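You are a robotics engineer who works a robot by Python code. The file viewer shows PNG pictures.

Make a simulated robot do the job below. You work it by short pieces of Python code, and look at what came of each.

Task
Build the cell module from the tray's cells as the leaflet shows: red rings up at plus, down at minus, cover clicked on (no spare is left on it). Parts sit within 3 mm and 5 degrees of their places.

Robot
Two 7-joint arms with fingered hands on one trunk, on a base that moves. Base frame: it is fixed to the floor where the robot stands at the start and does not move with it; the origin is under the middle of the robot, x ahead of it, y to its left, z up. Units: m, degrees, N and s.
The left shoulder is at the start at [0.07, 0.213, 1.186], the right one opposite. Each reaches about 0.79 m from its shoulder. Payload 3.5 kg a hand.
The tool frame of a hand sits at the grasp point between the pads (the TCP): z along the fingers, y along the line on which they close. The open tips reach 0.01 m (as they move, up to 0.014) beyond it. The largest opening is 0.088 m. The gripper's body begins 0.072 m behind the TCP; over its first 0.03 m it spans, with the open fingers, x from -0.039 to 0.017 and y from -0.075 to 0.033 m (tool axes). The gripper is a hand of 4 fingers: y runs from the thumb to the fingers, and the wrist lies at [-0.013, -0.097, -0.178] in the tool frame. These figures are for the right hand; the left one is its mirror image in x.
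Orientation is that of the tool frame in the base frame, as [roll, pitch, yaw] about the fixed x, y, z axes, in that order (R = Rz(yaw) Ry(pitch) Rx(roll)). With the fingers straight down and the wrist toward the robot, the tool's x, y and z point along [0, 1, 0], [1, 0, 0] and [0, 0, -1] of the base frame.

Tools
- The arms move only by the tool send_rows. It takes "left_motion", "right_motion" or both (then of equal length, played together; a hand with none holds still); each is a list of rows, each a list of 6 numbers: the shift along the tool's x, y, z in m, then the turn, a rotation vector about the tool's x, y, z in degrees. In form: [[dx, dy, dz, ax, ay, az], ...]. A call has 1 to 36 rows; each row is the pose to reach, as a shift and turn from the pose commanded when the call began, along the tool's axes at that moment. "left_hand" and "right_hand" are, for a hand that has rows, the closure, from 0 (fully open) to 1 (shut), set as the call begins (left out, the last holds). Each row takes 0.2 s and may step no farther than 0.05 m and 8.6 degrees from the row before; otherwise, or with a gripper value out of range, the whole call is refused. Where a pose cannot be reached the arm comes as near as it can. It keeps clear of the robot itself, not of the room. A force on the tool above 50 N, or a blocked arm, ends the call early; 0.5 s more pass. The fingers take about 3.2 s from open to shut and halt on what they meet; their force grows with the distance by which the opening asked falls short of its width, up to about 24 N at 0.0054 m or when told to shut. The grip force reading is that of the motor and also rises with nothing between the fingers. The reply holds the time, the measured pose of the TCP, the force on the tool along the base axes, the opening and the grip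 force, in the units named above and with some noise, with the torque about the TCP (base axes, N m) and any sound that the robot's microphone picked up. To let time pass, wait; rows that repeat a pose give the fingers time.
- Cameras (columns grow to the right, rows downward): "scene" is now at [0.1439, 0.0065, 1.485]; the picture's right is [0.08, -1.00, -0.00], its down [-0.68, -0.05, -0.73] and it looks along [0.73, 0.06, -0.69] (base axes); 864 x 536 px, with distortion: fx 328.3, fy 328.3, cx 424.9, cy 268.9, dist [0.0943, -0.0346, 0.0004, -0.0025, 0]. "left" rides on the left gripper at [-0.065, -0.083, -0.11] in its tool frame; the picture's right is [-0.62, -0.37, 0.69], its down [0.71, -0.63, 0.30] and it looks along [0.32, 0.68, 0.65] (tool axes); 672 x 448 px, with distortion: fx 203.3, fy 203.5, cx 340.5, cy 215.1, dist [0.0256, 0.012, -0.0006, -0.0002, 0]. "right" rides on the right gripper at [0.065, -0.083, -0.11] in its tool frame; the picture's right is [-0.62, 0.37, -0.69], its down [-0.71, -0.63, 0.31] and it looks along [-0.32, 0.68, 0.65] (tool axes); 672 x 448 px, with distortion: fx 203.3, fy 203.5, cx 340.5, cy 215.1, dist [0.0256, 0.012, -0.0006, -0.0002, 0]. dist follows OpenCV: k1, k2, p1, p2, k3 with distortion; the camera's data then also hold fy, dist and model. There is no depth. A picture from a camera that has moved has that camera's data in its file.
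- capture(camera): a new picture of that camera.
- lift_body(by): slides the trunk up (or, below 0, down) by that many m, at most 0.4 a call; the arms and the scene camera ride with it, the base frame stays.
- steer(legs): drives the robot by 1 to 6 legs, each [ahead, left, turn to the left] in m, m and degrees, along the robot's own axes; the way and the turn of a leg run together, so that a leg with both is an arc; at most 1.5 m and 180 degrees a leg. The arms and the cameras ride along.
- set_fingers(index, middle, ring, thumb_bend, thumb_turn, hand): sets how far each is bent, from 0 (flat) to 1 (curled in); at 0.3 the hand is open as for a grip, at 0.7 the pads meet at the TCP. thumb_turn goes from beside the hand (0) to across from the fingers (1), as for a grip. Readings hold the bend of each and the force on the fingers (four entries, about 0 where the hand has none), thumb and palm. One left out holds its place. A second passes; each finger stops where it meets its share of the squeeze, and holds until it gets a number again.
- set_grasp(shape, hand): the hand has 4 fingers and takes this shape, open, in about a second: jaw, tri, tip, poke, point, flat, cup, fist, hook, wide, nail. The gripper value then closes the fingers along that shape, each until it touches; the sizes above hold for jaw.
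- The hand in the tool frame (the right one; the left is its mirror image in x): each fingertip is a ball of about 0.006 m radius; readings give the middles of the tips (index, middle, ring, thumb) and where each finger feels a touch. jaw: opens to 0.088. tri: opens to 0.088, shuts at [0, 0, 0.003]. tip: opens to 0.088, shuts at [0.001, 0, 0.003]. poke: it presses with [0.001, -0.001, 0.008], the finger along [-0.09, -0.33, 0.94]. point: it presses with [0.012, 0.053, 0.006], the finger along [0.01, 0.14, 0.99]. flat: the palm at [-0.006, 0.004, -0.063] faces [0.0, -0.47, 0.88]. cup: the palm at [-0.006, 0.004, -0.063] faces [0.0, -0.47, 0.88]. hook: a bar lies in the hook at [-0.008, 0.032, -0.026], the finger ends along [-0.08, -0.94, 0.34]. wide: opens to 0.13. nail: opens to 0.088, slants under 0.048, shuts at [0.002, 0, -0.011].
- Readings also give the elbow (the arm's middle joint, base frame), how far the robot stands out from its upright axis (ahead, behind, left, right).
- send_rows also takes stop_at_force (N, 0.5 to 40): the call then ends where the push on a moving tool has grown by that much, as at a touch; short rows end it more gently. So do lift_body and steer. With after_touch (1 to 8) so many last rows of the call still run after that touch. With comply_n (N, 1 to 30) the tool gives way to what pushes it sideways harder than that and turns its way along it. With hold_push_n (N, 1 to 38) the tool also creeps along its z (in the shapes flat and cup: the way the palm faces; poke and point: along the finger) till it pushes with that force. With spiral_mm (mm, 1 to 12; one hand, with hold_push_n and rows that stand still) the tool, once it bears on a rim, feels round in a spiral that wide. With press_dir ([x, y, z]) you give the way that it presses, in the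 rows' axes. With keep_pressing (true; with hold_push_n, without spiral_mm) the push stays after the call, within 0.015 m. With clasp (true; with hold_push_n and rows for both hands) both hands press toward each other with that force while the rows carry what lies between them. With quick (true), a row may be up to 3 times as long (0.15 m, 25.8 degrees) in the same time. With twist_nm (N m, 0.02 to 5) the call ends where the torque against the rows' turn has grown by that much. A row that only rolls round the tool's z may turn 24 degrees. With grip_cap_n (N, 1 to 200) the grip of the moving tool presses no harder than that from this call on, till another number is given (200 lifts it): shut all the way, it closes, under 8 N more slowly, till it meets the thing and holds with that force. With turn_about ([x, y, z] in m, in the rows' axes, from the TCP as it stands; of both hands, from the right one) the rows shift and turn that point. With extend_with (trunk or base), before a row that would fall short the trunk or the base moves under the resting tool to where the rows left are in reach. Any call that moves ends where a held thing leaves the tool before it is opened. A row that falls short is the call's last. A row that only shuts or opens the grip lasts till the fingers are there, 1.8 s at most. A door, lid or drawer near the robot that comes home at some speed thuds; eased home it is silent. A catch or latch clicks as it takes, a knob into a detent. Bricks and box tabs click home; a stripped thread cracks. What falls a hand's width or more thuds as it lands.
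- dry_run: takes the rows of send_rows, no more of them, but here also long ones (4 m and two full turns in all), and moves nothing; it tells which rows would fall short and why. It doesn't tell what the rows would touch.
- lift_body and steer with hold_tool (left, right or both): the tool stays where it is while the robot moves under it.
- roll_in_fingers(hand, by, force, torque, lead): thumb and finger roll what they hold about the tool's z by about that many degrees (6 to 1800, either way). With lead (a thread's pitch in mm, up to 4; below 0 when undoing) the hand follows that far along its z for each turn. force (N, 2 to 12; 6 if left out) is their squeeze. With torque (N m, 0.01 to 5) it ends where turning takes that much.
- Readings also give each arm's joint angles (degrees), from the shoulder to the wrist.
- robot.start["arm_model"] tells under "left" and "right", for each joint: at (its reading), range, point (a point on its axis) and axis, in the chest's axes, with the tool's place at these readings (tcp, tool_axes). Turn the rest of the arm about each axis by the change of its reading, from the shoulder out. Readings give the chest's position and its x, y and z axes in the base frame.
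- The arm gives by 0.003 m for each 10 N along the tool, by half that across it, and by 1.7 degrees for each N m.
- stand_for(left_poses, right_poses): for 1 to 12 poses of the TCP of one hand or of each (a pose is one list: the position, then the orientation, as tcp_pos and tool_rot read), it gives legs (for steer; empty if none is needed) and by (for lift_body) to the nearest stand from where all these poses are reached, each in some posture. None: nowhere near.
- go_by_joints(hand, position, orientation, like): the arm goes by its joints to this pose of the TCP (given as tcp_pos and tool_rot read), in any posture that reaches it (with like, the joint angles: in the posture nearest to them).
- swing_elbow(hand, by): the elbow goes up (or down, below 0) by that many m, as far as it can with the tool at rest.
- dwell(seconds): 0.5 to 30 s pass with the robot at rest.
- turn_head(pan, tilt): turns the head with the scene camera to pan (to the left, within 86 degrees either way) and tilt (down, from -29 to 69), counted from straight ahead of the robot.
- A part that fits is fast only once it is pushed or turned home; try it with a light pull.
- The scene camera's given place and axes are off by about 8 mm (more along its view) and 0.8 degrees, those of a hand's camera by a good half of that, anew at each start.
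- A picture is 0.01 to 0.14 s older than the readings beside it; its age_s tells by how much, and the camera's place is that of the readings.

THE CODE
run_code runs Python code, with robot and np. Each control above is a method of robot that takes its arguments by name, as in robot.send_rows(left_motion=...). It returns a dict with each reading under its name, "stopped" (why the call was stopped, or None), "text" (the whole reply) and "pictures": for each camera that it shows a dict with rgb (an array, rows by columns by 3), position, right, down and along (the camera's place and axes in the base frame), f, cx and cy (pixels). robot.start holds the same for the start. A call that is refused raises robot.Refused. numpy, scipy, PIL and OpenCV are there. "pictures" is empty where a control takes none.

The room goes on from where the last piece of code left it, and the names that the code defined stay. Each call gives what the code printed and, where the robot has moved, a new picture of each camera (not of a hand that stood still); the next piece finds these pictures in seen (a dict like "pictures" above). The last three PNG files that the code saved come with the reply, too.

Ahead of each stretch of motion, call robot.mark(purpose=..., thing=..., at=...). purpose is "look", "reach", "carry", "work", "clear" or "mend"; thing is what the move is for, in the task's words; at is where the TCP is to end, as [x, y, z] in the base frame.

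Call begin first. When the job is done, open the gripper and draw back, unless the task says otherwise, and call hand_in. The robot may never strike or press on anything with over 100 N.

Request:
begin()

```text
The code runs in /workdir/runs/start0.
time: 0.0
left_tcp_pos: [0.4742, 0.1328, 1.1847]
left_tool_rot: [-179.9, 0.1, 89.9]
left_wrist_force: [-0.4, -0.2, -0.3]
left_torque: [-0.01, 0.01, 0.0]
left_opening: 0.0875
left_finger_force: 0.1
left_shape: jaw
left_bend: [0.3, 0.3, 0.3, 0.3, 0.97]
left_finger forces: [0.0, 0.0, 0.0, 0.0, 0.0, 0.0]
left_fingertips: [[-0.0056, 0.0496, 0.002], [0.0094, 0.0496, 0.0033], [0.0231, 0.0497, -0.0003], [-0.0001, -0.0496, 0.0006]]
left_joint angles: [151.7, 29.9, 62.5, 112.5, 68.6, -14.2, -9.9]
left_elbow: [0.2103, 0.3376, 1.4167]
right_tcp_pos: [0.4803, -0.232, 1.1941]
right_tool_rot: [180.0, 0.1, 90.0]
right_wrist_force: [1.2, 0.0, 0.1]
right_torque: [0.03, -0.01, -0.01]
right_opening: 0.0875
right_finger_force: 0.2
right_shape: jaw
right_bend: [0.3, 0.3, 0.3, 0.3, 0.97]
right_finger forces: [0.0, 0.0, 0.0, 0.1, 0.0, 0.0]
right_fingertips: [[0.0054, 0.0488, 0.0025], [-0.0085, 0.0499, 0.0031], [-0.0235, 0.0498, -0.0004], [0.0, -0.0501, 0.0011]]
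right_joint angles: [163.7, 39.4, 43.4, 111.8, 60.3, -18.0, -24.3]
right_elbow: [0.159, -0.3863, 1.4094]
trunk travel left (down, up): [-0.749, 0.091]
robot x, y, heading: [0.0013, -0.0008, 0.2]
stands out: [0.545, 0.265, 0.408, 0.462]
chest position: [0.0032, -0.0009, 1.1854]
chest axes: [[1.0, 0.0, -0.0025], [0.0, 1.0, 0.0004], [0.0025, -0.0004, 1.0]]
head pan, tilt: [4.5, 43.1]
at 0 s; pictures: scene, right, left
```

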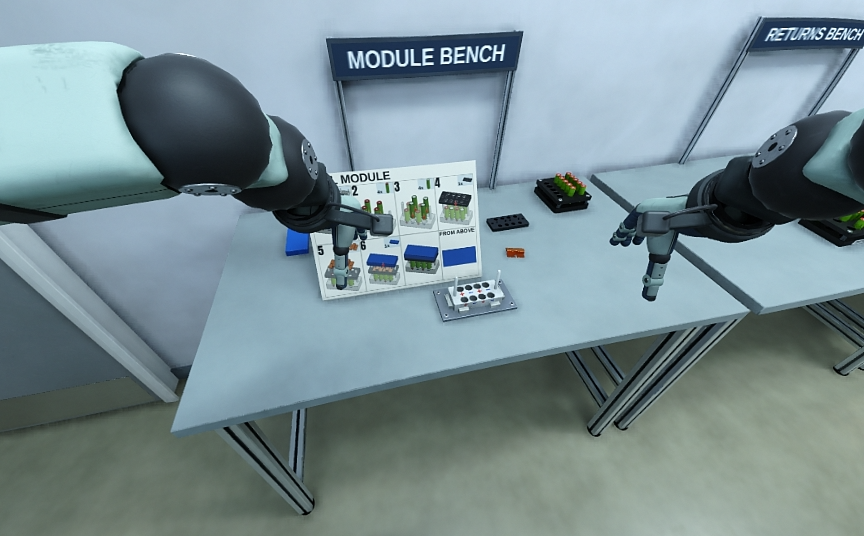

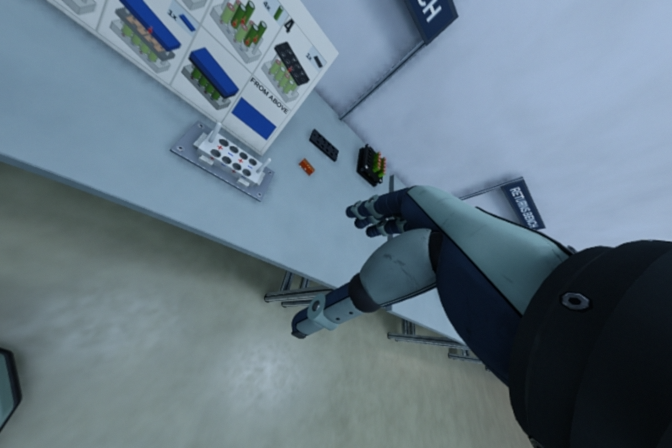

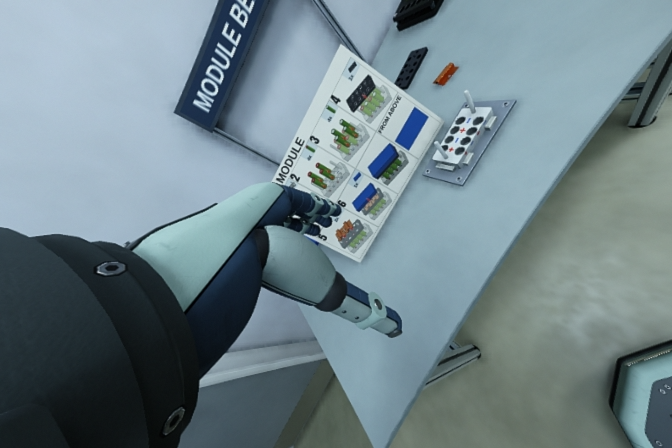

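```python
import cv2, os
from PIL import Image
S=robot.start
print(S.keys())
print({k:(v if k!='rgb' else v.shape) for k,v in S['pictures']['scene'].items()})
print(S['arm_model'])
def crop(p,box,sc,name):
    im=Image.fromarray(p['rgb'] if isinstance(p,dict) else p).crop(box)
    im=im.resize((int(im.width*sc),int(im.height*sc)),Image.LANCZOS); im.save(name)
P=S['pictures']
crop(P['scene'],(280,150,610,340),4,'a.png')
crop(P['right'],(50,0,400,220),4,'b.png')
crop(P['left'],(260,0,540,270),4,'c.png')
```

```text
dict_keys(['stopped', 'text', 'time', 'left_tcp_pos', 'left_tool_rot', 'left_wrist_force', 'left_torque', 'left_opening', 'left_finger_force', 'left_shape', 'left_bend', 'left_finger forces', 'left_fingertips', 'left_joint angles', 'left_elbow', 'right_tcp_pos', 'right_tool_rot', 'right_wrist_force', 'right_torque', 'right_opening', 'right_finger_force', 'right_shape', 'right_bend', 'right_finger forces', 'right_fingertips', 'right_joint angles', 'right_elbow', 'trunk travel left (down, up)', 'robot x, y, heading', 'stands out', 'chest position', 'chest axes', 'head pan, tilt', 'pictures', 'arm_model'])
{'position': array([0.1439, 0.0065, 1.485 ]), 'right': array([ 7.830e-02, -9.969e-01, -5.000e-04]), 'down': array([-0.6832, -0.0533, -0.7283]), 'along': array([ 0.726 ,  0.0574, -0.6853]), 'f': 328.3, 'cx': 424.9, 'cy': 268.9, 'fy': 328.3, 'dist': array([ 0.0943, -0.0346,  0.0004, -0.0025,  0.    ]), 'model': 'radial', 'age_s': 0.052, 'rgb': (536, 864, 3)}
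{'left': {'at': [151.75, 29.93, 62.55, 112.46, 68.56, -14.16, -9.91], 'range': [[-66.0, 170.0], [-23.0, 147.0], [-147.0, 147.0], [2.0, 144.0], [-84.0, 84.0], [-115.0, 115.0], [-172.0, 172.0]], 'point': [[0.067, 0.1458, 0.0003], [0.067, 0.2133, 0.0003], [0.1032, 0.2575, 0.0679], [0.2053, 0.3384, 0.2308], [0.3144, 0.1435, 0.224], [0.3707, 0.1466, 0.1787], [0.404, 0.1466, 0.1349]], 'axis': [[0.0, -1.0, 0.0004], [-0.8821, 0.0002, 0.4711], [-0.4083, -0.4992, -0.7642], [0.6743, 0.3993, -0.6211], [0.6124, 0.1677, 0.7726], [0.1376, -0.9849, 0.1046], [-0.605, 0.0001, 0.7962]], 'slides': [False, False, False, False, False, False, False], 'tcp': [0.4683, 0.1339, 0.0013], 'tool_axes': [[-0.0006, 1.0, -0.0005], [1.0, 0.0006, 0.004], [0.004, -0.0005, -1.0]]}, 'right': {'at': [163.73, 39.39, 43.42, 111.82, 60.34, -17.95, -24.29], 'range': [[-66.0, 170.0], [-23.0, 147.0], [-147.0, 147.0], [2.0, 144.0], [-84.0, 84.0], [-115.0, 115.0], [-172.0, 172.0]], 'point': [[0.067, -0.145, 0.0004], [0.067, -0.2125, 0.0004], [0.086, -0.2686, 0.0661], [0.1541, -0.3843, 0.2258], [0.3194, -0.2341, 0.2316], [0.3772, -0.2433, 0.1891], [0.4105, -0.2433, 0.1453]], 'axis': [[0.0, -1.0, 0.0004], [0.9606, -0.0001, -0.2778], [0.2147, -0.6344, 0.7426], [-0.5322, 0.5615, 0.6336], [-0.5037, 0.3914, -0.7701], [-0.3279, -0.9114, -0.2488], [0.6051, -0.0003, -0.7962]], 'slides': [False, False, False, False, False, False, False], 'tcp': [0.4748, -0.2307, 0.0117], 'tool_axes': [[0.0003, 1.0, -0.0001], [1.0, -0.0003, 0.0041], [0.0041, -0.0001, -1.0]]}}
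at 0 s; pictures: a.png, b.png, c.png
```

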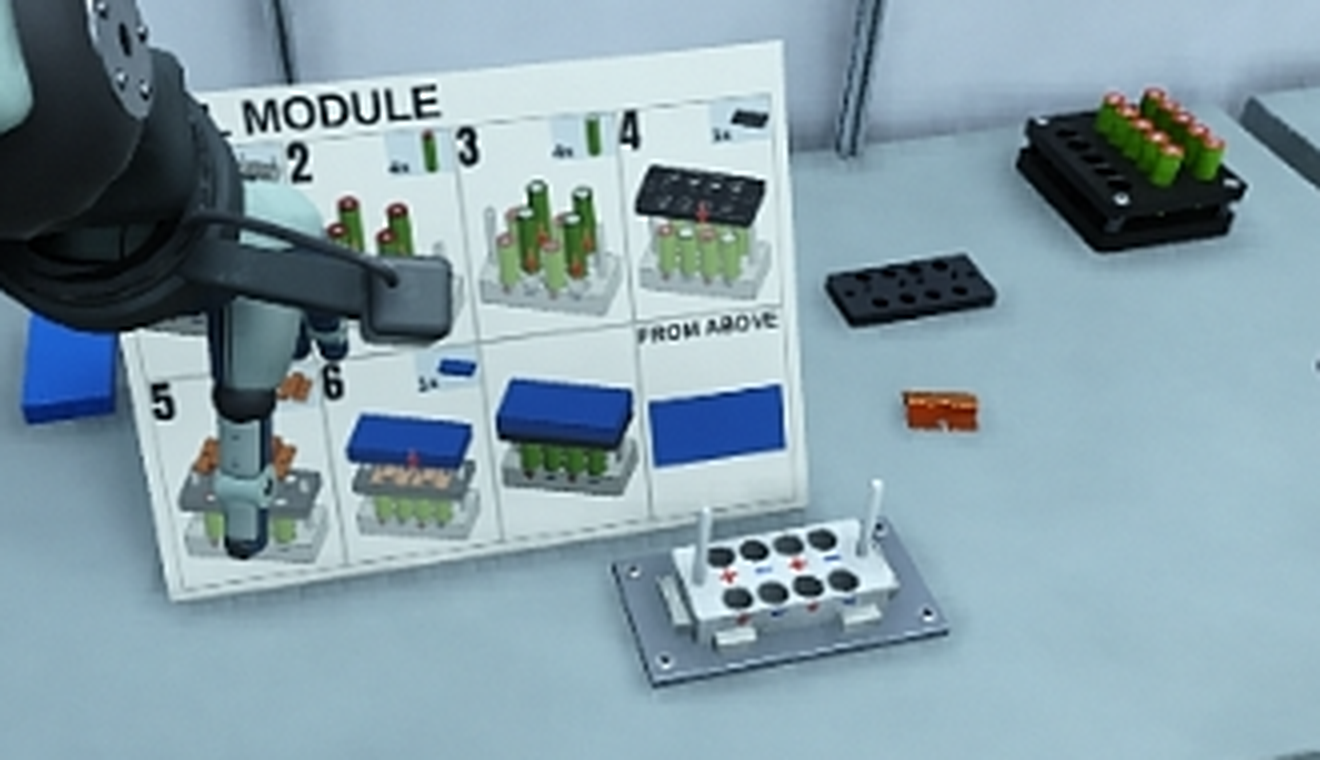

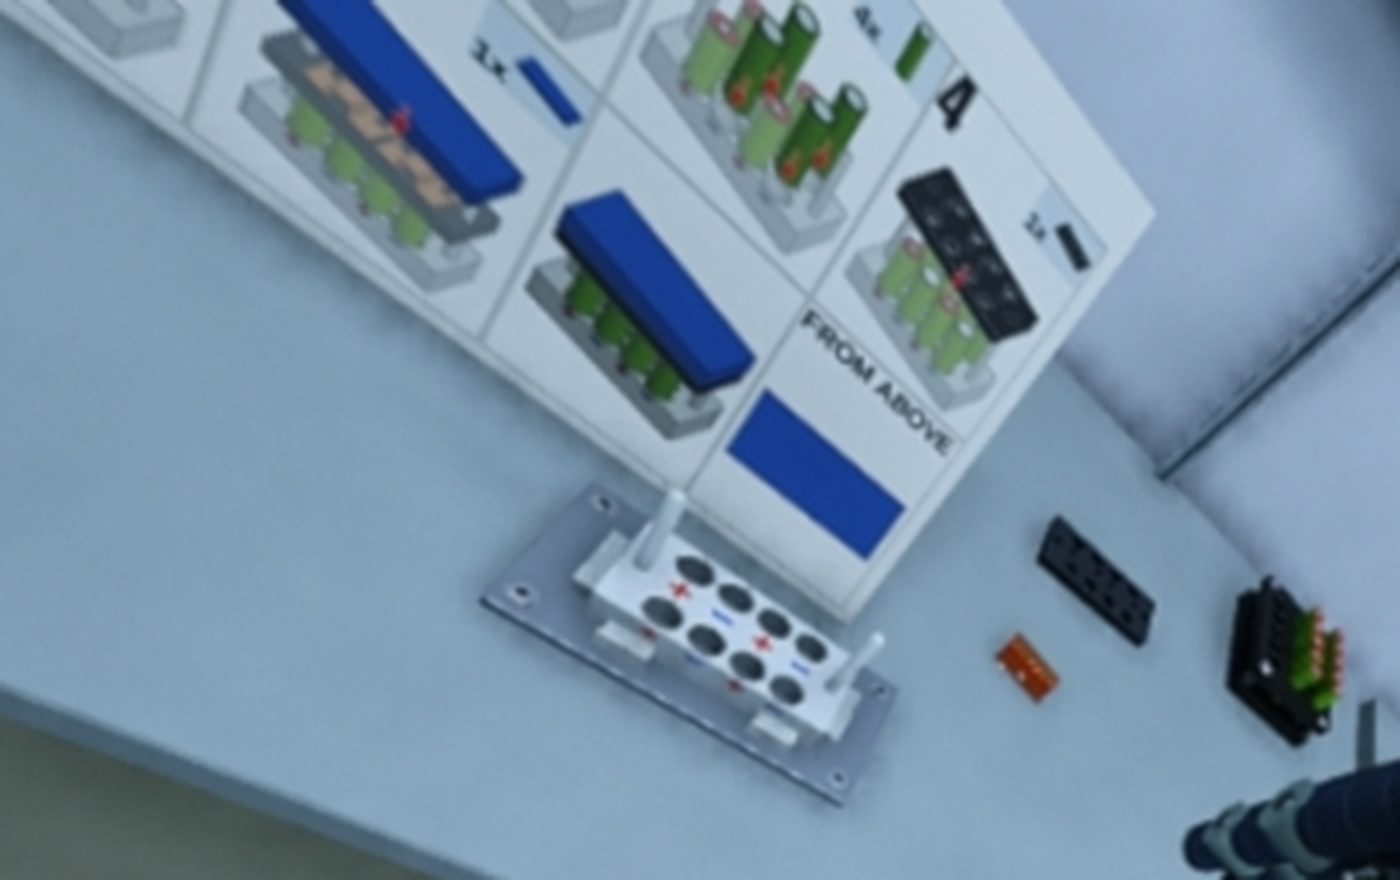

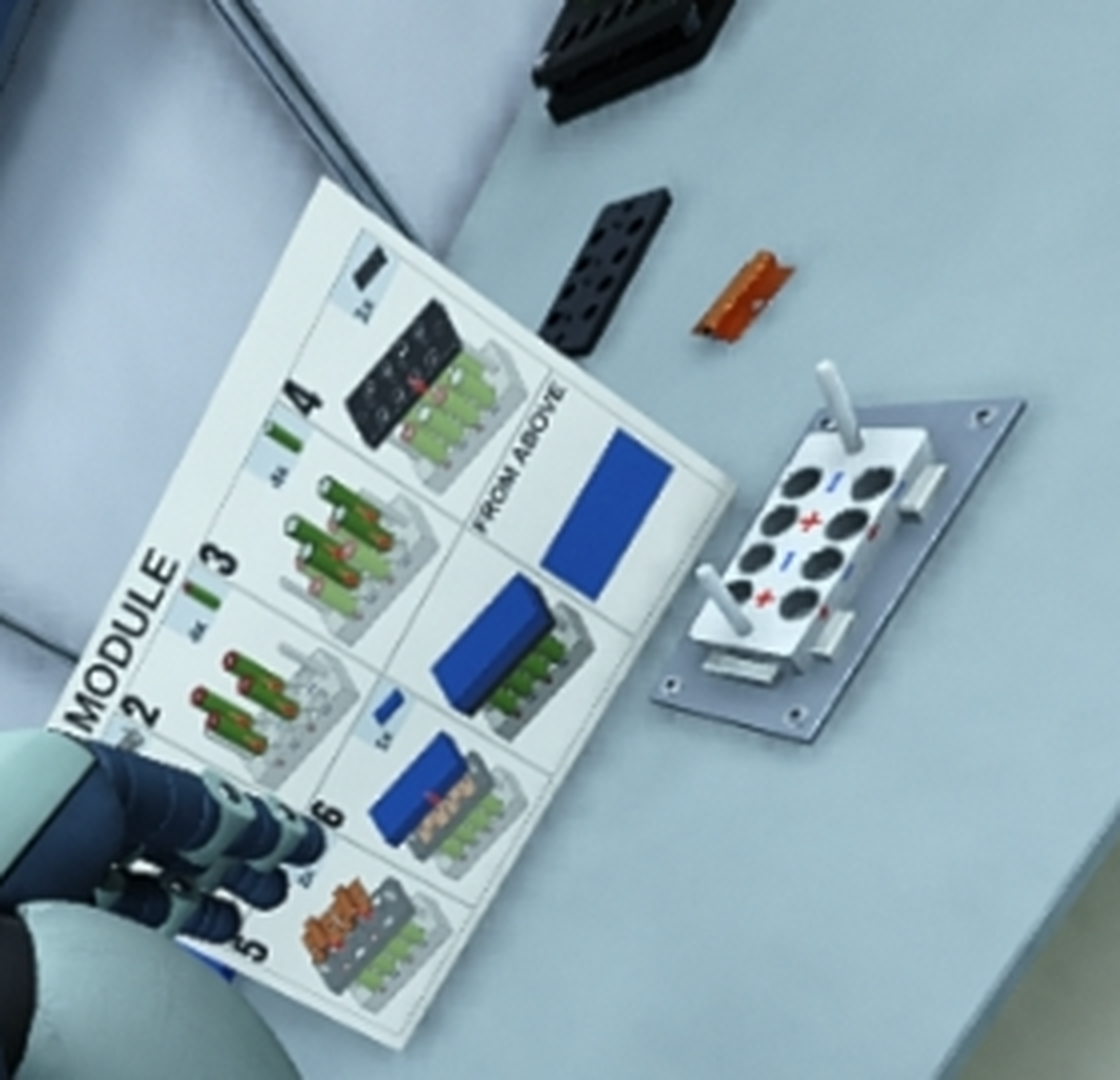

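```python
from scipy.spatial.transform import Rotation as Rot
np.set_printoptions(precision=4,suppress=True,linewidth=160)
def KD(p): return np.array([[p['f'],0,p['cx']],[0,p.get('fy',p['f']),p['cy']],[0,0,1.]]),np.array(p['dist'],float)
def RC(p): return np.array([p['right'],p['down'],p['along']]).T
def ray(p,uv):
    K,D=KD(p)
    n=cv2.undistortPointsIter(np.array([[uv]],float),K,D,None,None,(3,100,1e-9))[0,0]
    d=RC(p)@np.array([n[0],n[1],1.]); return np.array(p['position']),d/np.linalg.norm(d)
def onz(p,uv,z):
    o,d=ray(p,uv); return o+d*(z-o[2])/d[2]
def proj(p,X):
    K,D=KD(p); X=np.atleast_2d(X).astype(float)
    c=(X-np.array(p['position']))@RC(p)
    return cv2.projectPoints(c,np.zeros(3),np.zeros(3),K,D)[0].reshape(-1,2)
def tri(obs):
    A=np.zeros((3,3));b=np.zeros(3)
    for p,uv in obs:
        o,d=ray(p,uv);M=np.eye(3)-np.outer(d,d);A+=M;b+=M@o
    X=np.linalg.solve(A,b)
    return X,[np.round(proj(p,X)[0]-uv,1) for p,uv in obs]
def un(box,sc): return lambda x,y:(box[0]+(x+.5)/sc-.5,box[1]+(y+.5)/sc-.5)
a=un((280,150),4);b=un((50,0),4);c=un((260,0),4)
s,r,l=P['scene'],P['right'],P['left']
for n,o in dict(plateFL=[(s,a(654,684)),(r,b(481,600)),(l,c(811,740))],plateFR=[(s,a(949,629)),(r,b(842,803)),(l,c(1027,400))],
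 postL=[(s,a(706,510)),(r,b(677,493)),(l,c(705,569))],postR=[(s,a(877,483)),(r,b(879,637)),(l,c(825,366))],
 plus1=[(s,a(729,576)),(r,b(680,590)),(l,c(765,598))],plus2=[(s,a(798,564)),(r,b(762,642)),(l,c(811,521))],
 leafTR=[(s,a(783,41)),(r,b(1156,213)),(l,c(324,177))],leafBR=[(s,a(807,503)),(r,b(848,622)),(l,c(738,482))],leafBL=[(s,a(171,600)),(l,c(402,1050))],
 bar=[(s,a(940,410)),(r,b(1027,668)),(l,c(745,297))],top=[(s,a(910,285)),(r,b(1097,578)),(l,c(605,270))]).items():
    print(n,*tri(o))
```

```text
plateFL [0.6388 0.0011 0.8448] [array([0.1, 1.3]), array([ 0.7, -1.5]), array([ 0.4, -0.3])]
plateFR [ 0.6995 -0.1814  0.8423] [array([-0.3,  1.1]), array([ 0.4, -0.7]), array([ 0.4, -0.9])]
postL [ 0.6985 -0.0232  0.9363] [array([-0.2,  1.2]), array([ 0.5, -0.8]), array([-0.1, -0.7])]
postR [ 0.7355 -0.1265  0.9316] [array([-0.3,  1. ]), array([ 0.3, -0.4]), array([-0.1, -0.8])]
plus1 [ 0.707  -0.0417  0.8708] [array([-0.3,  1.2]), array([ 0.7, -1. ]), array([ 0.3, -0.6])]
plus2 [ 0.7215 -0.0852  0.8706] [array([-0.3,  1. ]), array([ 0.6, -0.8]), array([ 0.3, -0.6])]
leafTR [ 0.9518 -0.0556  1.1078] [array([-1.2,  1.1]), array([0.9, 0.2]), array([-0.1, -1. ])]
leafBR [ 0.8041 -0.0978  0.8448] [array([-0.2,  1. ]), array([ 0.7, -0.8]), array([ 0.3, -0.4])]
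leafBL [0.6576 0.2954 0.8786] [array([0.4, 0.3]), array([-0.5,  0.1])]
bar [ 0.916  -0.2012  0.8416] [array([-0.4,  0.8]), array([ 0.7, -0.5]), array([ 0.4, -0.2])]
top [ 1.041  -0.1867  0.864 ] [array([-0.8,  1.4]), array([ 0.8, -0.3]), array([-0.1, -0.8])]
at 0 s; pictures: none, as the robot has not moved
```

```python
for n,uv in dict(FL=(171,432),FR=(750,310),BR=(586,177),BL=(240,214),tray_f=(555,212),tray_r=(587,207),tray_l=(535,192),cover_fl=(286,255),cover_fr=(308,253),leafBL=(322.5,300),leafBR=(481.5,276),bar=(515,254),top=(507,223)).items():
    print(n,onz(s,uv,0.837))
crop(s,(520,160,610,220),12,'a.png')
crop(s,(270,200,380,310),9,'b.png')
crop(s,(780,190,864,260),10,'c.png')
```

```text
FL [0.363  0.4864 0.837 ]
FR [ 0.7471 -0.7397  0.837 ]
BR [ 1.411  -0.5359  0.837 ]
BL [1.0522 0.7048 0.837 ]
tray_f [ 1.1529 -0.3673  0.837 ]
tray_r [ 1.1911 -0.4827  0.837 ]
tray_l [ 1.2846 -0.3204  0.837 ]
cover_fl [0.8584 0.4754 0.837 ]
cover_fr [0.8725 0.4151 0.837 ]
leafBL [0.6926 0.3159 0.837 ]
leafBR [ 0.8138 -0.1001  0.837 ]
bar [ 0.9167 -0.2045  0.837 ]
top [ 1.0761 -0.1967  0.837 ]
at 0 s; pictures: a.png, b.png, c.png
```

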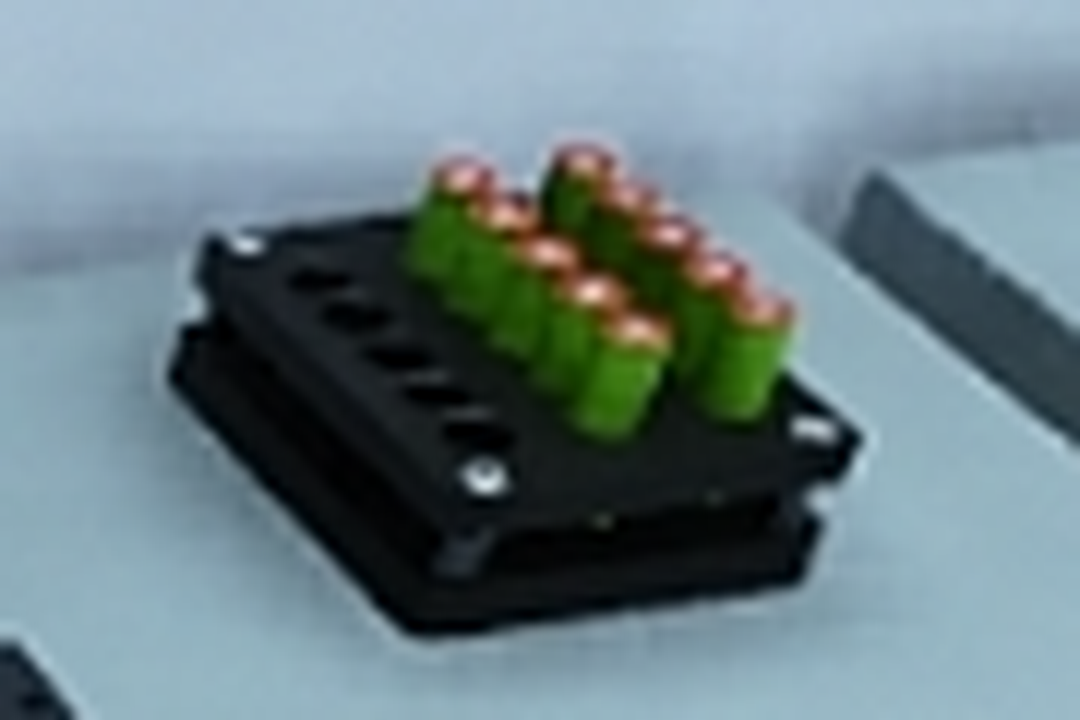

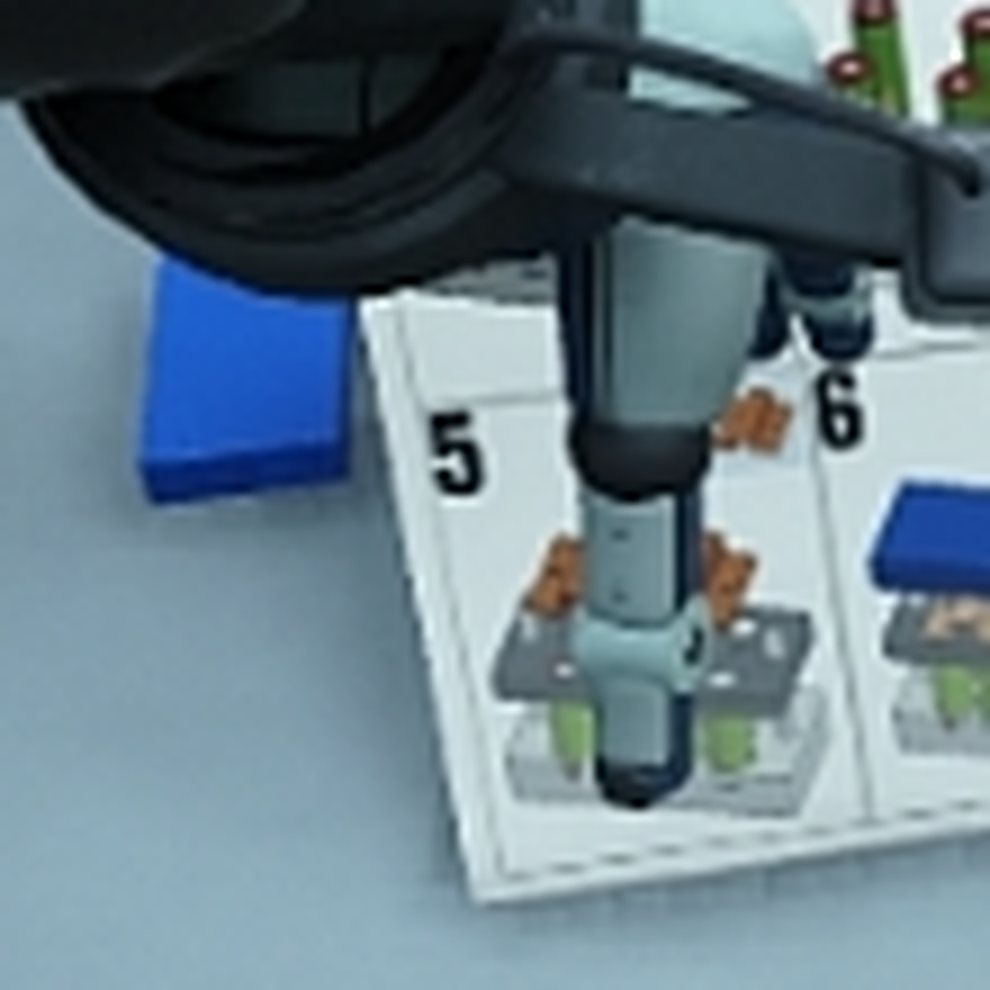

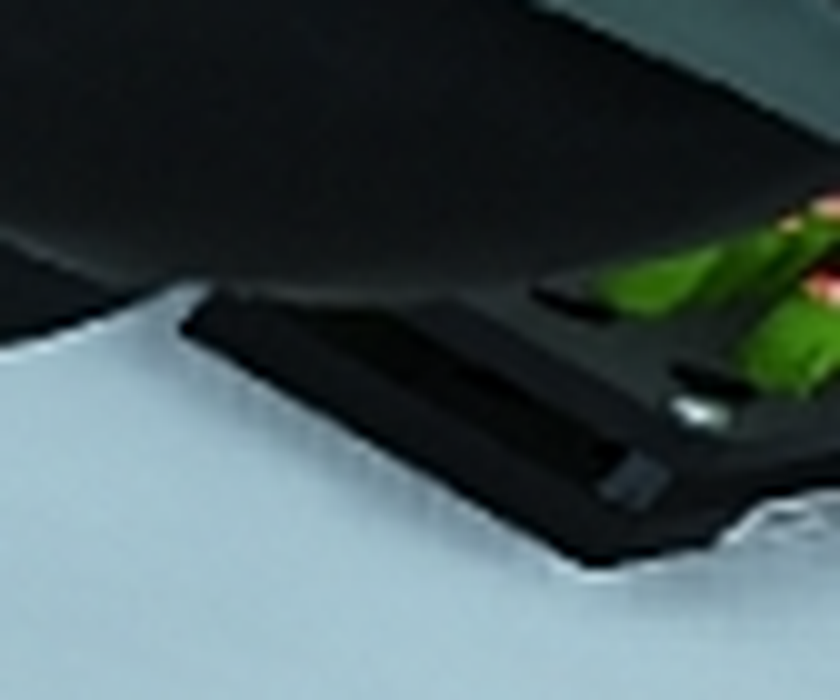

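```python
for z in (0,0.15,0.25,0.35): print(z,onz(l,(610,380),z),onz(l,(618,358),z),onz(l,(615,405),z),onz(r,(21,398),z),onz(r,(12,350),z))
th=np.radians(17.4);U=np.array([np.cos(th),np.sin(th),0]);V=np.array([-np.sin(th),np.cos(th),0]);Z=np.array([0,0,1.])
def B(u,v,z): return u*U+v*V+z*Z
def toB(X): X=np.array(X);return np.array([X@U,X@V,X[...,2]]).T
def eul(R): return list(Rot.from_matrix(R).as_euler('xyz',degrees=True))
def Rm(e): return Rot.from_euler('xyz',e,degrees=True).as_matrix()
def Ryz(y,z):
    z=np.array(z,float);z/=np.linalg.norm(z);y=np.array(y,float);y=y-z*(y@z);y/=np.linalg.norm(y);return np.array([np.cross(y,z),y,z]).T
a=un((520,160),12)
for uv in [(462,177),(505,213),(548,252),(592,291),(637,331),(583,162),(627,198),(670,234),(715,271),(762,310)]:
    print(toB(onz(s,a(*uv),0.912)))
def sf(**k):
    o=robot.stand_for(**k); print(o['text'])
sf(right_poses=[list(B(1.0,-0.75,0.9))+eul(Ryz(U,-Z))])
sf(right_poses=[list(B(1.1,-0.75,0.9))+eul(Ryz(U,-Z))])
sf(right_poses=[list(B(1.0,-0.75,0.9))+eul(Ryz(V,-Z))])
sf(right_poses=[list(B(1.0,-0.75,0.9))+eul(Ryz(V,-Z+U))])
sf(right_poses=[list(B(1.1,-0.75,0.9))+eul(Ryz(V,-Z+U))])
sf(right_poses=[list(B(1.15,-0.75,0.9))+eul(Ryz(U,-Z+U*0.9))])
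```

```text
0 [0.2206 0.1459 0.    ] [0.2557 0.0754 0.    ] [0.1747 0.1945 0.    ] [ 0.1707 -0.1921  0.    ] [ 0.2446 -0.0661  0.    ]
0.15 [0.2405 0.1369 0.15  ] [0.2716 0.0746 0.15  ] [0.2    0.1798 0.15  ] [ 0.1968 -0.1892  0.15  ] [ 0.2621 -0.0777  0.15  ]
0.25 [0.2538 0.1308 0.25  ] [0.2821 0.074  0.25  ] [0.2168 0.1701 0.25  ] [ 0.2142 -0.1873  0.25  ] [ 0.2739 -0.0854  0.25  ]
0.35 [0.2671 0.1248 0.35  ] [0.2927 0.0734 0.35  ] [0.2336 0.1603 0.35  ] [ 0.2315 -0.1854  0.35  ] [ 0.2856 -0.0932  0.35  ]
[ 1.1074 -0.7475  0.912 ]
[ 1.0844 -0.7485  0.912 ]
[ 1.0604 -0.7485  0.912 ]
[ 1.037  -0.7487  0.912 ]
[ 1.0137 -0.7489  0.912 ]
[ 1.1069 -0.786   0.912 ]
[ 1.0837 -0.7867  0.912 ]
[ 1.0612 -0.7871  0.912 ]
[ 1.0386 -0.7876  0.912 ]
[ 1.0155 -0.7881  0.912 ]
legs: [[0.525, -0.15, 0.0], [0.0, 0.0, 15.0]]
by: 0.0
legs: [[0.6, -0.225, 0.0], [0.0, 0.0, 15.0]]
by: 0.0
legs: [[0.6, -0.3, 0.0], [0.0, 0.0, 30.0]]
by: 0.0
legs: [[0.6, -0.3, 0.0]]
by: 0.0
legs: [[0.6, -0.3, 0.0], [0.0, 0.0, 15.0]]
by: -0.1
legs: [[0.6, -0.225, 0.0], [0.0, 0.0, 15.0]]
by: 0.0
at 0 s; pictures: scene
```

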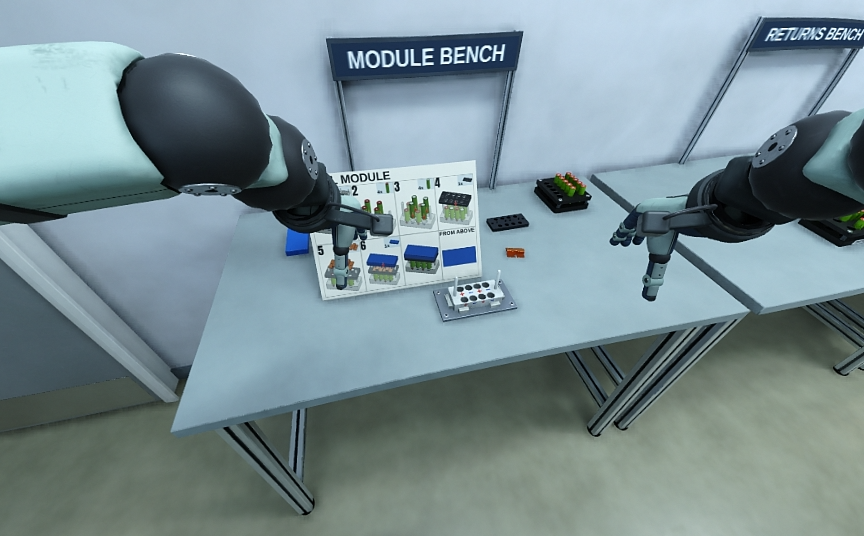

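```python
robot.mark(purpose="look",thing="room between trunk and bench",at=list(S['right_tcp_pos']))
o=robot.turn_head(pan=0,tilt=69)
print(o['text'])
print(o['pictures'].keys())
```

```text
time: 1.3
left_tcp_pos: [0.4738, 0.1326, 1.1846]
left_tool_rot: [-179.9, 0.1, 89.9]
left_wrist_force: [0.1, -0.2, -0.4]
left_torque: [-0.03, 0.02, 0.02]
left_opening: 0.0875
left_finger_force: 0.1
left_shape: jaw
left_bend: [0.3, 0.3, 0.3, 0.3, 0.97]
left_finger forces: [0.0, 0.0, 0.0, 0.0, 0.1, 0.0]
left_fingertips: [[-0.0056, 0.0496, 0.002], [0.0094, 0.0496, 0.0033], [0.0231, 0.0497, -0.0003], [-0.0001, -0.0496, 0.0006]]
left_joint angles: [151.8, 29.9, 62.6, 112.5, 68.6, -14.2, -9.9]
left_elbow: [0.2103, 0.3376, 1.4167]
right_tcp_pos: [0.4806, -0.2315, 1.1944]
right_tool_rot: [180.0, 0.1, 90.0]
right_wrist_force: [0.5, -0.3, -0.4]
right_torque: [0.0, -0.02, 0.0]
right_opening: 0.0876
right_finger_force: 0.0
right_shape: jaw
right_bend: [0.3, 0.3, 0.3, 0.3, 0.97]
right_finger forces: [0.0, 0.0, 0.0, 0.1, 0.1, 0.0]
right_fingertips: [[0.0054, 0.0488, 0.0025], [-0.0085, 0.0499, 0.0031], [-0.0235, 0.0498, -0.0004], [0.0, -0.0501, 0.0011]]
right_joint angles: [163.7, 39.3, 43.5, 111.7, 60.3, -18.1, -24.3]
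right_elbow: [0.1595, -0.3824, 1.4118]
trunk travel left (down, up): [-0.749, 0.091]
robot x, y, heading: [0.0013, -0.0008, 0.2]
stands out: [0.545, 0.265, 0.407, 0.461]
chest position: [0.0032, -0.0009, 1.1854]
chest axes: [[1.0, 0.0, -0.0025], [0.0, 1.0, 0.0003], [0.0025, -0.0003, 1.0]]
head pan, tilt: [0.1, 68.8]
dict_keys([])
at 1 s; pictures: scene
```

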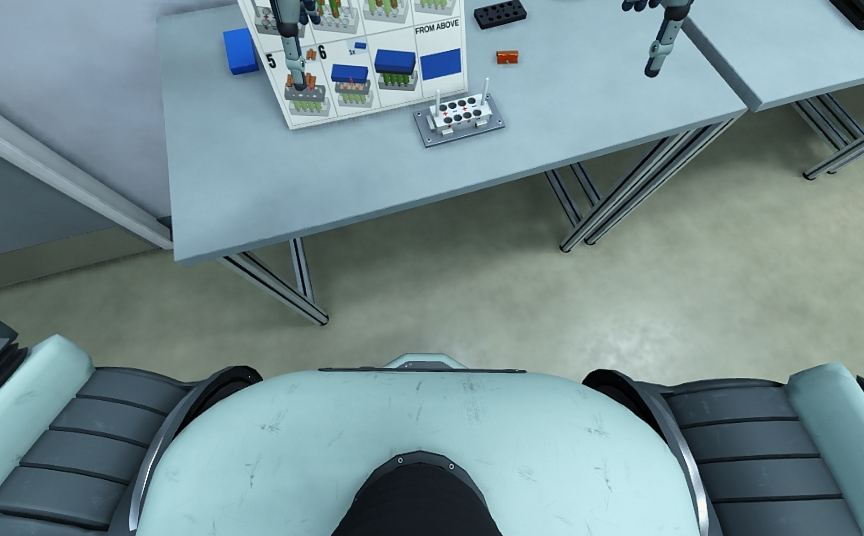

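```python
s2=seen['scene'];print({k:v for k,v in s2.items() if k!='rgb'})
for z in (1.25,1.15,1.0,0.83,0.2): print(z,onz(s2,(425,368),z),onz(s2,(425,353),z))
print('legs',toB(onz(s2,(324,320),0)),toB(onz(s2,(565,248),0)))
print(toB(onz(s2,(173,260),.837)),toB(onz(s2,(747,109),.837)))
from scipy.optimize import least_squares
AM=S['arm_model']
def rod(ax,a):
    K=np.array([[0,-ax[2],ax[1]],[ax[2],0,-ax[0]],[-ax[1],ax[0],0]]);return np.eye(3)+np.sin(a)*K+(1-np.cos(a))*K@K
MD={h:dict(at=np.array(AM[h]['at']),pt=np.array(AM[h]['point']),ax=np.array([np.array(x)/np.linalg.norm(x) for x in AM[h]['axis']]),tcp=np.array(AM[h]['tcp']),R=Rot.from_matrix(np.array(AM[h]['tool_axes']).T).as_matrix(),rg=np.array(AM[h]['range'])) for h in AM}
def fk(h,q):
    m=MD[h];R=np.eye(3);t=np.zeros(3);pts=[];axs=[]
    for i in range(7):
        pts.append(R@m['pt'][i]+t);axs.append(R@m['ax'][i])
        Ri=rod(m['ax'][i],np.radians(q[i]-m['at'][i]));ti=m['pt'][i]-Ri@m['pt'][i]
        t=R@ti+t;R=R@Ri
    return R@m['tcp']+t,R@m['R'],np.array(pts),np.array(axs)
def ik(h,p,R,q0,it=80,marg=3):
    q=np.array(q0,float);rg=MD[h]['rg']
    for k in range(it):
        pp,RR,pts,axs=fk(h,q)
        e=np.r_[p-pp,0.25*Rot.from_matrix(R@RR.T).as_rotvec()]
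        if np.linalg.norm(e)<3e-4:break
        J=np.vstack([np.cross(axs,pp-pts).T,0.25*axs.T])
        for _ in range(2):
            dq=np.degrees(J.T@np.linalg.solve(J@J.T+1e-4*np.eye(6),e))
            bl=((q<=rg[:,0]+marg)&(dq<0))|((q>=rg[:,1]-marg)&(dq>0))
            if not bl.any():break
            J[:,bl]=0
        dq*=min(1,20/max(1e-9,abs(dq).max()))
        q=np.clip(q+dq,rg[:,0]+marg,rg[:,1]-marg)
    return q,np.linalg.norm(e)
for h in ('right','left'):
    p,R,pts,axs=fk(h,np.zeros(7));print(p,R,pts,axs,sep='\n')
```

```text
{'position': array([ 0.1133, -0.0004,  1.4509]), 'right': array([ 0.0018, -1.    , -0.0004]), 'down': array([-0.9333, -0.0015, -0.3591]), 'along': array([ 0.3591,  0.001 , -0.9333]), 'f': 328.3, 'cx': 424.9, 'cy': 268.9, 'fy': 328.3, 'dist': array([ 0.0943, -0.0346,  0.0004, -0.0025,  0.    ]), 'model': 'radial', 'age_s': 0.047}
1.25 [ 0.1287 -0.0004  1.25  ] [ 0.1371 -0.0004  1.25  ]
1.15 [ 0.1364 -0.0004  1.15  ] [ 0.149  -0.0004  1.15  ]
1.0 [ 0.1479 -0.0004  1.    ] [ 0.1668 -0.0003  1.    ]
0.83 [ 0.1609 -0.0004  0.83  ] [ 0.1869 -0.0003  0.83  ]
0.2 [ 0.2092 -0.0004  0.2   ] [ 0.2616 -0.0002  0.2   ]
legs [0.5428 0.2974 0.    ] [ 0.544  -0.8724  0.    ]
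[0.4964 0.3556 0.837 ] [ 0.4895 -0.9325  0.837 ]
[ 0.0392 -0.2002 -0.7889]
[[-0.0001  0.8    -0.5999]
 [ 1.     -0.0002 -0.0004]
 [-0.0005 -0.5999 -0.8   ]]
[[ 0.067  -0.145   0.0004]
 [ 0.067  -0.2125  0.0005]
 [ 0.0672 -0.2125 -0.088 ]
 [ 0.0387 -0.2127 -0.2947]
 [ 0.0682 -0.2127 -0.5162]
 [ 0.0684 -0.2128 -0.5885]
 [ 0.0685 -0.2128 -0.6435]]
[[ 0.     -1.      0.0004]
 [-1.      0.     -0.0025]
 [ 0.0024 -0.0005 -1.    ]
 [ 0.      1.     -0.0006]
 [-1.     -0.0001 -0.0024]
 [ 0.     -1.      0.0005]
 [ 0.0023 -0.0005 -1.    ]]
[ 0.0393  0.2003 -0.7891]
[[ 0.0001  0.8002 -0.5998]
 [ 1.     -0.0004 -0.0002]
 [-0.0004 -0.5998 -0.8002]]
[[ 0.067   0.1458  0.0003]
 [ 0.067   0.2133  0.0002]
 [ 0.0672  0.2133 -0.0883]
 [ 0.0388  0.2132 -0.2949]
 [ 0.0682  0.213  -0.5164]
 [ 0.0684  0.213  -0.5887]
 [ 0.0686  0.213  -0.6438]]
[[ 0.     -1.      0.0004]
 [ 1.      0.      0.0025]
 [-0.0025  0.0004  1.    ]
 [ 0.0001  1.     -0.0004]
 [ 1.     -0.0001  0.0026]
 [-0.0002 -1.      0.0004]
 [-0.0026  0.0005  1.    ]]
at 1 s; pictures: none, as the robot has not moved
```

```python
a=un((280,150),4)
for uv in [(720,556),(753,550),(789,545),(822,540),(738,598),(773,592),(808,586),(843,580)]: print(toB(onz(s,a(*uv),0.871)))
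def Rz(d): return rod(Z,np.radians(d))
def chest(u,v,hd,z): return B(u,v,z),Rz(17.4+hd)
rng=np.random.default_rng(0)
def margin(h,q): rg=MD[h]['rg'];return np.minimum(q-rg[:,0],rg[:,1]-q).min()
def sols(h,ch,p,R,n=12):
    c,Rc=ch;out=[];rg=MD[h]['rg']
    for i in range(n):
        q0=MD[h]['at'] if i==0 else np.array([rng.uniform(0,160),rng.uniform(10,80),rng.uniform(-90,90),rng.uniform(40,120),rng.uniform(-50,50),rng.uniform(-50,50),rng.uniform(-100,100)])
        q,e=ik(h,Rc.T@(p-c),Rc.T@R,q0,it=40)
        if e<1e-3: out.append(q)
    out.sort(key=lambda q:-margin(h,q));return out
def dirB(d): return Rz(d)@U
import time;t=time.time()
for st in [(0.35,-0.55,35,1.186),(0.35,-0.55,45,1.186),(0.35,-0.6,40,1.186),(0.35,-0.55,25,1.186)]:
    ch=chest(*st);print(st)
    for n,h,p,ys in [('near','right',B(1.01,-.75,.9),(90,60,-60,-90)),('far','right',B(1.085,-.787,.9),(90,60,-60,-90)),('hold','right',B(.662,-.286,.91),(0,45,90)),('holdL','left',B(.662,-.286,.91),(0,-45,-90))]:
        for y in ys:
            so=sols(h,ch,p,Ryz(dirB(y),-Z),8)
            print(' ',n,y,len(so),(np.round(so[0]),round(margin(h,so[0]))) if so else '')
print(time.time()-t)
```

```text
[ 0.6835 -0.2526  0.871 ]
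[ 0.6839 -0.2748  0.871 ]
[ 0.6829 -0.2988  0.871 ]
[ 0.6825 -0.3211  0.871 ]
[ 0.6468 -0.2527  0.871 ]
[ 0.6467 -0.2755  0.871 ]
[ 0.6467 -0.2985  0.871 ]
[ 0.6466 -0.3216  0.871 ]
(0.35, -0.55, 35, 1.186)
  near 90 6 (array([ 124.,   70.,   15.,   61.,   23.,  -59., -128.]), 44)
  near 60 7 (array([131.,  52., -36.,  77., -42., -26., -62.]), 39)
  near -60 7 (array([117.,   8., -35.,  96.,   9., -13.,  71.]), 31)
  near -90 8 (array([113.,  10., -32.,  81.,  14., -41.,  92.]), 33)
  far 90 0 
  far 60 7 (array([108.,  69.,  25.,  45.,   8., -52., -95.]), 43)
  far -60 8 (array([115.,  31., -12.,  68.,  36., -19.,  42.]), 48)
  far -90 8 (array([100.,  23., -28.,  48.,  23., -54.,  78.]), 46)
  hold 0 0 
  hold 45 8 (array([111.,  -4.,  63., 116.,  67.,  28.,  20.]), 17)
  hold 90 6 (array([100.,  21.,  68., 117.,  39.,  22., -57.]), 27)
  holdL 0 7 (array([105.,  29.,  63., 128.,  46.,  33., -36.]), 16)
  holdL -45 5 (array([108.,  34.,  54., 116.,  24.,  -4., -90.]), 28)
  holdL -90 6 (array([ 110.,   21.,   49.,   97.,   24.,  -41., -126.]), 44)
(0.35, -0.55, 45, 1.186)
  near 90 7 (array([132.,  70., -38.,  55., -57., -54., -73.]), 27)
  near 60 7 (array([142.,  59., -58.,  78., -52., -24., -61.]), 28)
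  near -60 6 (array([127.,  27., -34., 101.,  21.,  -6.,  61.]), 43)
  near -90 6 (array([121.,  28., -29.,  87.,  30., -32.,  81.]), 49)
  far 90 0 
  far 60 8 (array([ 125.,   84.,   23.,   43.,   34.,  -51., -120.]), 41)
  far -60 8 (array([118.,  33., -37.,  78.,  14., -18.,  57.]), 52)
  far -90 6 (array([107.,  35., -31.,  58.,  25., -46.,  75.]), 56)
  hold 0 6 (array([117., -16.,  56., 108.,  79.,  -2.,  72.]), 5)
  hold 45 8 (array([119.,  -2.,  53., 126.,  63.,  28.,  33.]), 18)
  hold 90 6 (array([116.,  25.,  46., 127.,  25.,  25., -47.]), 17)
  holdL 0 6 (array([ 95.,  21.,  76., 118.,  52.,  30., -45.]), 26)
  holdL -45 6 (array([106.,  20.,  58., 107.,  23.,  -9., -91.]), 37)
  holdL -90 1 (array([ 108.,    6.,   50.,   86.,   22.,  -48., -126.]), 29)
(0.35, -0.6, 40, 1.186)
  near 90 5 (array([133.,  62., -21.,  69., -28., -51., -90.]), 37)
  near 60 8 (array([  94.,   94.,   75.,   84.,   46.,  -18., -114.]), 38)
  near -60 8 (array([122.,  14., -27.,  98.,  21., -14.,  69.]), 37)
  near -90 6 (array([116.,  20., -16.,  81.,  39., -38.,  81.]), 43)
  far 90 0 
  far 60 8 (array([121.,  64., -13.,  53., -31., -42., -63.]), 49)
  far -60 8 (array([113.,  21., -32.,  75.,  14., -24.,  64.]), 44)
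  far -90 8 (array([ 99.,  18., -50.,  55., -16., -54., 112.]), 41)
  hold 0 0 
  hold 45 7 (array([111.,  -5.,  61., 108.,  65.,  24.,  18.]), 18)
  hold 90 7 (array([103.,  18.,  65., 111.,  37.,  19., -53.]), 33)
  holdL 0 6 (array([ 98.,  34.,  71., 120.,  46.,  26., -53.]), 24)
  holdL -45 7 (array([108.,  31.,  53., 106.,  22., -14., -96.]), 38)
  holdL -90 7 (array([ 109.,   15.,   45.,   85.,   23.,  -51., -132.]), 38)
(0.35, -0.55, 25, 1.186)
  near 90 8 (array([ 109.,   53.,   17.,   55.,   -7.,  -62., -103.]), 53)
  near 60 8 (array([ 112.,   69.,   42.,   74.,   29.,  -30., -106.]), 55)
  near -60 8 (array([118.,  20.,   4.,  83.,  48., -11.,  48.]), 36)
  near -90 5 (array([109.,   4., -19.,  69.,  29., -47.,  84.]), 27)
  far 90 0 
  far 60 6 (array([ 94.,  52.,  36.,  33.,   3., -57., -89.]), 31)
  far -60 8 (array([106.,  21.,  -1.,  54.,  42., -25.,  37.]), 42)
  far -90 8 (array([ 92.,  13., -36.,  31.,   3., -67.,  96.]), 29)
  hold 0 0 
  hold 45 6 (array([105., -10.,  70., 107.,  68.,  29.,   7.]), 13)
  hold 90 7 (array([113.,   2.,  53., 109.,  21.,  12., -52.]), 25)
  holdL 0 6 (array([ 98.,  44.,  72., 136.,  59.,  38., -31.]), 8)
  holdL -45 8 (array([132.,   8.,  -1., 125., -32.,   2., -75.]), 19)
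  holdL -90 5 (array([ 112.,   36.,   47.,  107.,   28.,  -35., -127.]), 37)
2.9698095321655273
at 1 s; pictures: none, as the robot has not moved
```

```python
t=time.time();res=[]
for v in (-0.42,-0.5,-0.58,-0.66):
  for hd in (10,20,30,40):
    for z in (1.186,1.26):
      ch=chest(0.36,v,hd,z);row=[]
      for n,h,p,ys in [('far','right',B(1.085,-.787,.9),(60,-60,-90)),('hold','right',B(.662,-.26,.92),(0,25)),('holdL','left',B(.647,-.3,.92),(0,-25))]:
        for y in ys:
            so=sols(h,ch,p,Ryz(dirB(y),-Z),6)
            row.append(round(margin(h,so[0])) if so else -1)
      print(v,hd,z,row)
print(time.time()-t)
```

```text
-0.42 10 1.186 [-1, 31, -1, -1, 3, -1, -1]
-0.42 10 1.26 [-1, -1, -1, -1, 14, -1, -1]
-0.42 20 1.186 [-1, 48, -1, -1, 6, -1, -1]
-0.42 20 1.26 [-1, 38, -1, -1, 3, 8, 8]
-0.42 30 1.186 [-1, 49, 38, 3, 7, 8, 9]
-0.42 30 1.26 [-1, 49, 15, -1, 7, 11, 15]
-0.42 40 1.186 [-1, 60, 49, 5, -1, 12, 16]
-0.42 40 1.26 [-1, 57, 36, 3, 5, 11, 23]
-0.5 10 1.186 [-1, 26, -1, -1, 8, -1, -1]
-0.5 10 1.26 [-1, 9, -1, 5, -1, -1, -1]
-0.5 20 1.186 [-1, 41, 11, -1, -1, -1, -1]
-0.5 20 1.26 [-1, 40, -1, -1, 13, 5, 8]
-0.5 30 1.186 [32, 50, 41, -1, 3, 4, 8]
-0.5 30 1.26 [-1, 48, 31, -1, 4, 12, 15]
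-0.5 40 1.186 [39, 52, 53, 3, 5, 13, 16]
-0.5 40 1.26 [14, 55, 43, -1, 6, 19, 23]
-0.58 10 1.186 [-1, 18, -1, -1, -1, -1, -1]
-0.58 10 1.26 [-1, -1, -1, -1, -1, -1, 7]
-0.58 20 1.186 [36, 33, 9, -1, -1, -1, 4]
-0.58 20 1.26 [-1, 30, -1, -1, 3, 7, 12]
-0.58 30 1.186 [50, 32, 37, -1, -1, 7, 13]
-0.58 30 1.26 [38, 40, 16, -1, 15, 14, 19]
-0.58 40 1.186 [40, 52, 45, -1, 3, 16, 21]
-0.58 40 1.26 [45, 53, 46, -1, 9, 22, 27]
-0.66 10 1.186 [-1, 9, -1, -1, -1, -1, 9]
-0.66 10 1.26 [-1, -1, -1, -1, -1, 9, 17]
-0.66 20 1.186 [45, 20, -1, -1, -1, 7, 15]
-0.66 20 1.26 [29, 21, -1, -1, -1, 14, 21]
-0.66 30 1.186 [58, 37, 30, -1, -1, 14, 22]
-0.66 30 1.26 [48, 29, 18, -1, 3, 21, 28]
-0.66 40 1.186 [45, 42, 35, -1, -1, 23, 30]
-0.66 40 1.26 [57, 37, 42, -1, 6, 28, 36]
8.22653865814209
at 1 s; pictures: none, as the robot has not moved
```

```python
t=time.time()
for u in (0.36,0.30):
 for v in (-0.42,-0.5,-0.58):
  for hd in (35,45,55,65):
    for z in (1.23,):
      ch=chest(u,v,hd,z);row=[]
      for n,h,p,ys in [('far','right',B(1.085,-.787,.9),(70,-70,-90)),('hold','right',B(.662,-.26,.92),(0,20,160,180)),('holdL','left',B(.647,-.3,.92),(0,-20))]:
        rr=[]
        for y in ys:
            so=sols(h,ch,p,Ryz(dirB(y),-Z),10)
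            rr.append(round(margin(h,so[0])) if so else -1)
        row.append(rr)
      print(u,v,hd,z,row)
print(time.time()-t)
```

```text
0.36 -0.42 35 1.23 [[-1, 55, 35], [-1, 5, 33, 35], [14, 16]]
0.36 -0.42 45 1.23 [[-1, 59, 45], [5, 4, 23, 29], [14, 22]]
0.36 -0.42 55 1.23 [[-1, 59, 45], [4, -1, 16, 22], [11, 18]]
0.36 -0.42 65 1.23 [[-1, 54, 41], [-1, -1, 10, 15], [8, 13]]
0.36 -0.5 35 1.23 [[-1, 43, 47], [-1, 4, 32, 24], [12, 15]]
0.36 -0.5 45 1.23 [[-1, 61, 54], [4, 6, 39, 37], [20, 22]]
0.36 -0.5 55 1.23 [[-1, 34, 59], [8, 11, 29, 36], [25, 30]]
0.36 -0.5 65 1.23 [[-1, 50, 58], [13, 6, 23, 29], [14, 23]]
0.36 -0.58 35 1.23 [[38, 44, 44], [-1, 6, 22, 11], [14, 19]]
0.36 -0.58 45 1.23 [[44, 50, 48], [-1, 6, 37, 28], [23, 27]]
0.36 -0.58 55 1.23 [[41, 57, 64], [5, 9, 46, 41], [32, 36]]
0.36 -0.58 65 1.23 [[25, 62, 65], [13, 16, 38, 44], [22, 28]]
0.3 -0.42 35 1.23 [[-1, -1, -1], [10, 14, 42, 30], [19, 27]]
0.3 -0.42 45 1.23 [[-1, 17, -1], [12, 7, 33, 28], [11, 23]]
0.3 -0.42 55 1.23 [[-1, 21, -1], [5, -1, 27, 30], [4, 14]]
0.3 -0.42 65 1.23 [[-1, -1, -1], [-1, -1, 19, 25], [-1, 3]]
0.3 -0.5 35 1.23 [[-1, 24, -1], [6, 10, 33, 24], [26, 28]]
0.3 -0.5 45 1.23 [[-1, 38, -1], [10, 15, 47, 36], [28, 28]]
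0.3 -0.5 55 1.23 [[-1, 41, -1], [15, 16, 38, 44], [15, 21]]
0.3 -0.5 65 1.23 [[-1, 41, -1], [14, 7, 31, 37], [9, 11]]
0.3 -0.58 35 1.23 [[-1, 28, -1], [-1, 6, 20, 11], [28, 31]]
0.3 -0.58 45 1.23 [[-1, 38, -1], [6, 13, 39, 27], [34, 42]]
0.3 -0.58 55 1.23 [[-1, 52, 30], [14, 20, 50, 41], [30, 32]]
0.3 -0.58 65 1.23 [[-1, 53, 33], [17, 18, 46, 38], [17, 12]]
11.748817682266235
at 1 s; pictures: none, as the robot has not moved
```

```python
last=o
def leg_to(u,v,hd):
    x,y,h=last['robot x, y, heading'];d=(Rz(-h)@(B(u,v,0)-np.array([x,y,0])))[:2];tt=np.radians(17.4+hd-h)
    if abs(tt)>1e-3:
        M=np.array([[np.sin(tt),-(1-np.cos(tt))],[1-np.cos(tt),np.sin(tt)]])/tt;d=np.linalg.solve(M,d)
    return [float(d[0]),float(d[1]),float(np.degrees(tt))]
lg=leg_to(0.28,-0.55,50);print(lg)
robot.mark(purpose="reach",thing="tray's cells",at=list(B(0.767,-0.33,1.194)))
robot.turn_head(pan=-45,tilt=50)
last=robot.steer(legs=[lg]);print(last['text'])
```

```text
[0.11941248153003528, -0.6414279086221975, 67.2]
time: 6.8
left_tcp_pos: [0.4873, 0.0458, 1.1833]
left_tool_rot: [-179.9, 0.1, 156.0]
left_wrist_force: [1.1, -0.3, -1.3]
left_torque: [0.02, 0.0, -0.01]
left_opening: 0.0875
left_finger_force: 0.1
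left_shape: jaw
left_bend: [0.3, 0.3, 0.3, 0.3, 0.97]
left_finger forces: [0.0, 0.0, 0.0, 0.0, 0.1, 0.0]
left_fingertips: [[-0.0056, 0.0496, 0.002], [0.0094, 0.0496, 0.0033], [0.0231, 0.0497, -0.0003], [-0.0001, -0.0496, 0.0006]]
left_joint angles: [151.8, 29.9, 62.6, 112.4, 68.6, -14.3, -9.9]
left_elbow: [0.1937, -0.1147, 1.4179]
right_tcp_pos: [0.8227, -0.0977, 1.1952]
right_tool_rot: [-179.9, 0.1, 156.0]
right_wrist_force: [0.1, -0.3, 0.6]
right_torque: [0.0, -0.04, 0.02]
right_opening: 0.0876
right_finger_force: 0.1
right_shape: jaw
right_bend: [0.3, 0.3, 0.3, 0.3, 0.97]
right_finger forces: [0.1, 0.0, 0.1, 0.0, 0.1, 0.0]
right_fingertips: [[0.0054, 0.0488, 0.0025], [-0.0085, 0.0499, 0.0031], [-0.0235, 0.0498, -0.0004], [0.0, -0.0501, 0.0011]]
right_joint angles: [163.8, 39.4, 43.4, 111.8, 60.4, -18.0, -24.3]
right_elbow: [0.8307, -0.4543, 1.4129]
trunk travel left (down, up): [-0.749, 0.091]
robot x, y, heading: [0.417, -0.4448, 66.2]
stands out: [0.544, 0.265, 0.409, 0.46]
chest position: [0.417, -0.4387, 1.1857]
chest axes: [[0.4075, 0.9132, -0.0018], [-0.9132, 0.4075, -0.001], [-0.0002, 0.0021, 1.0]]
head pan, tilt: [-44.9, 50.1]
cut short: leg 1
at 7 s; pictures: scene, right, left
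```

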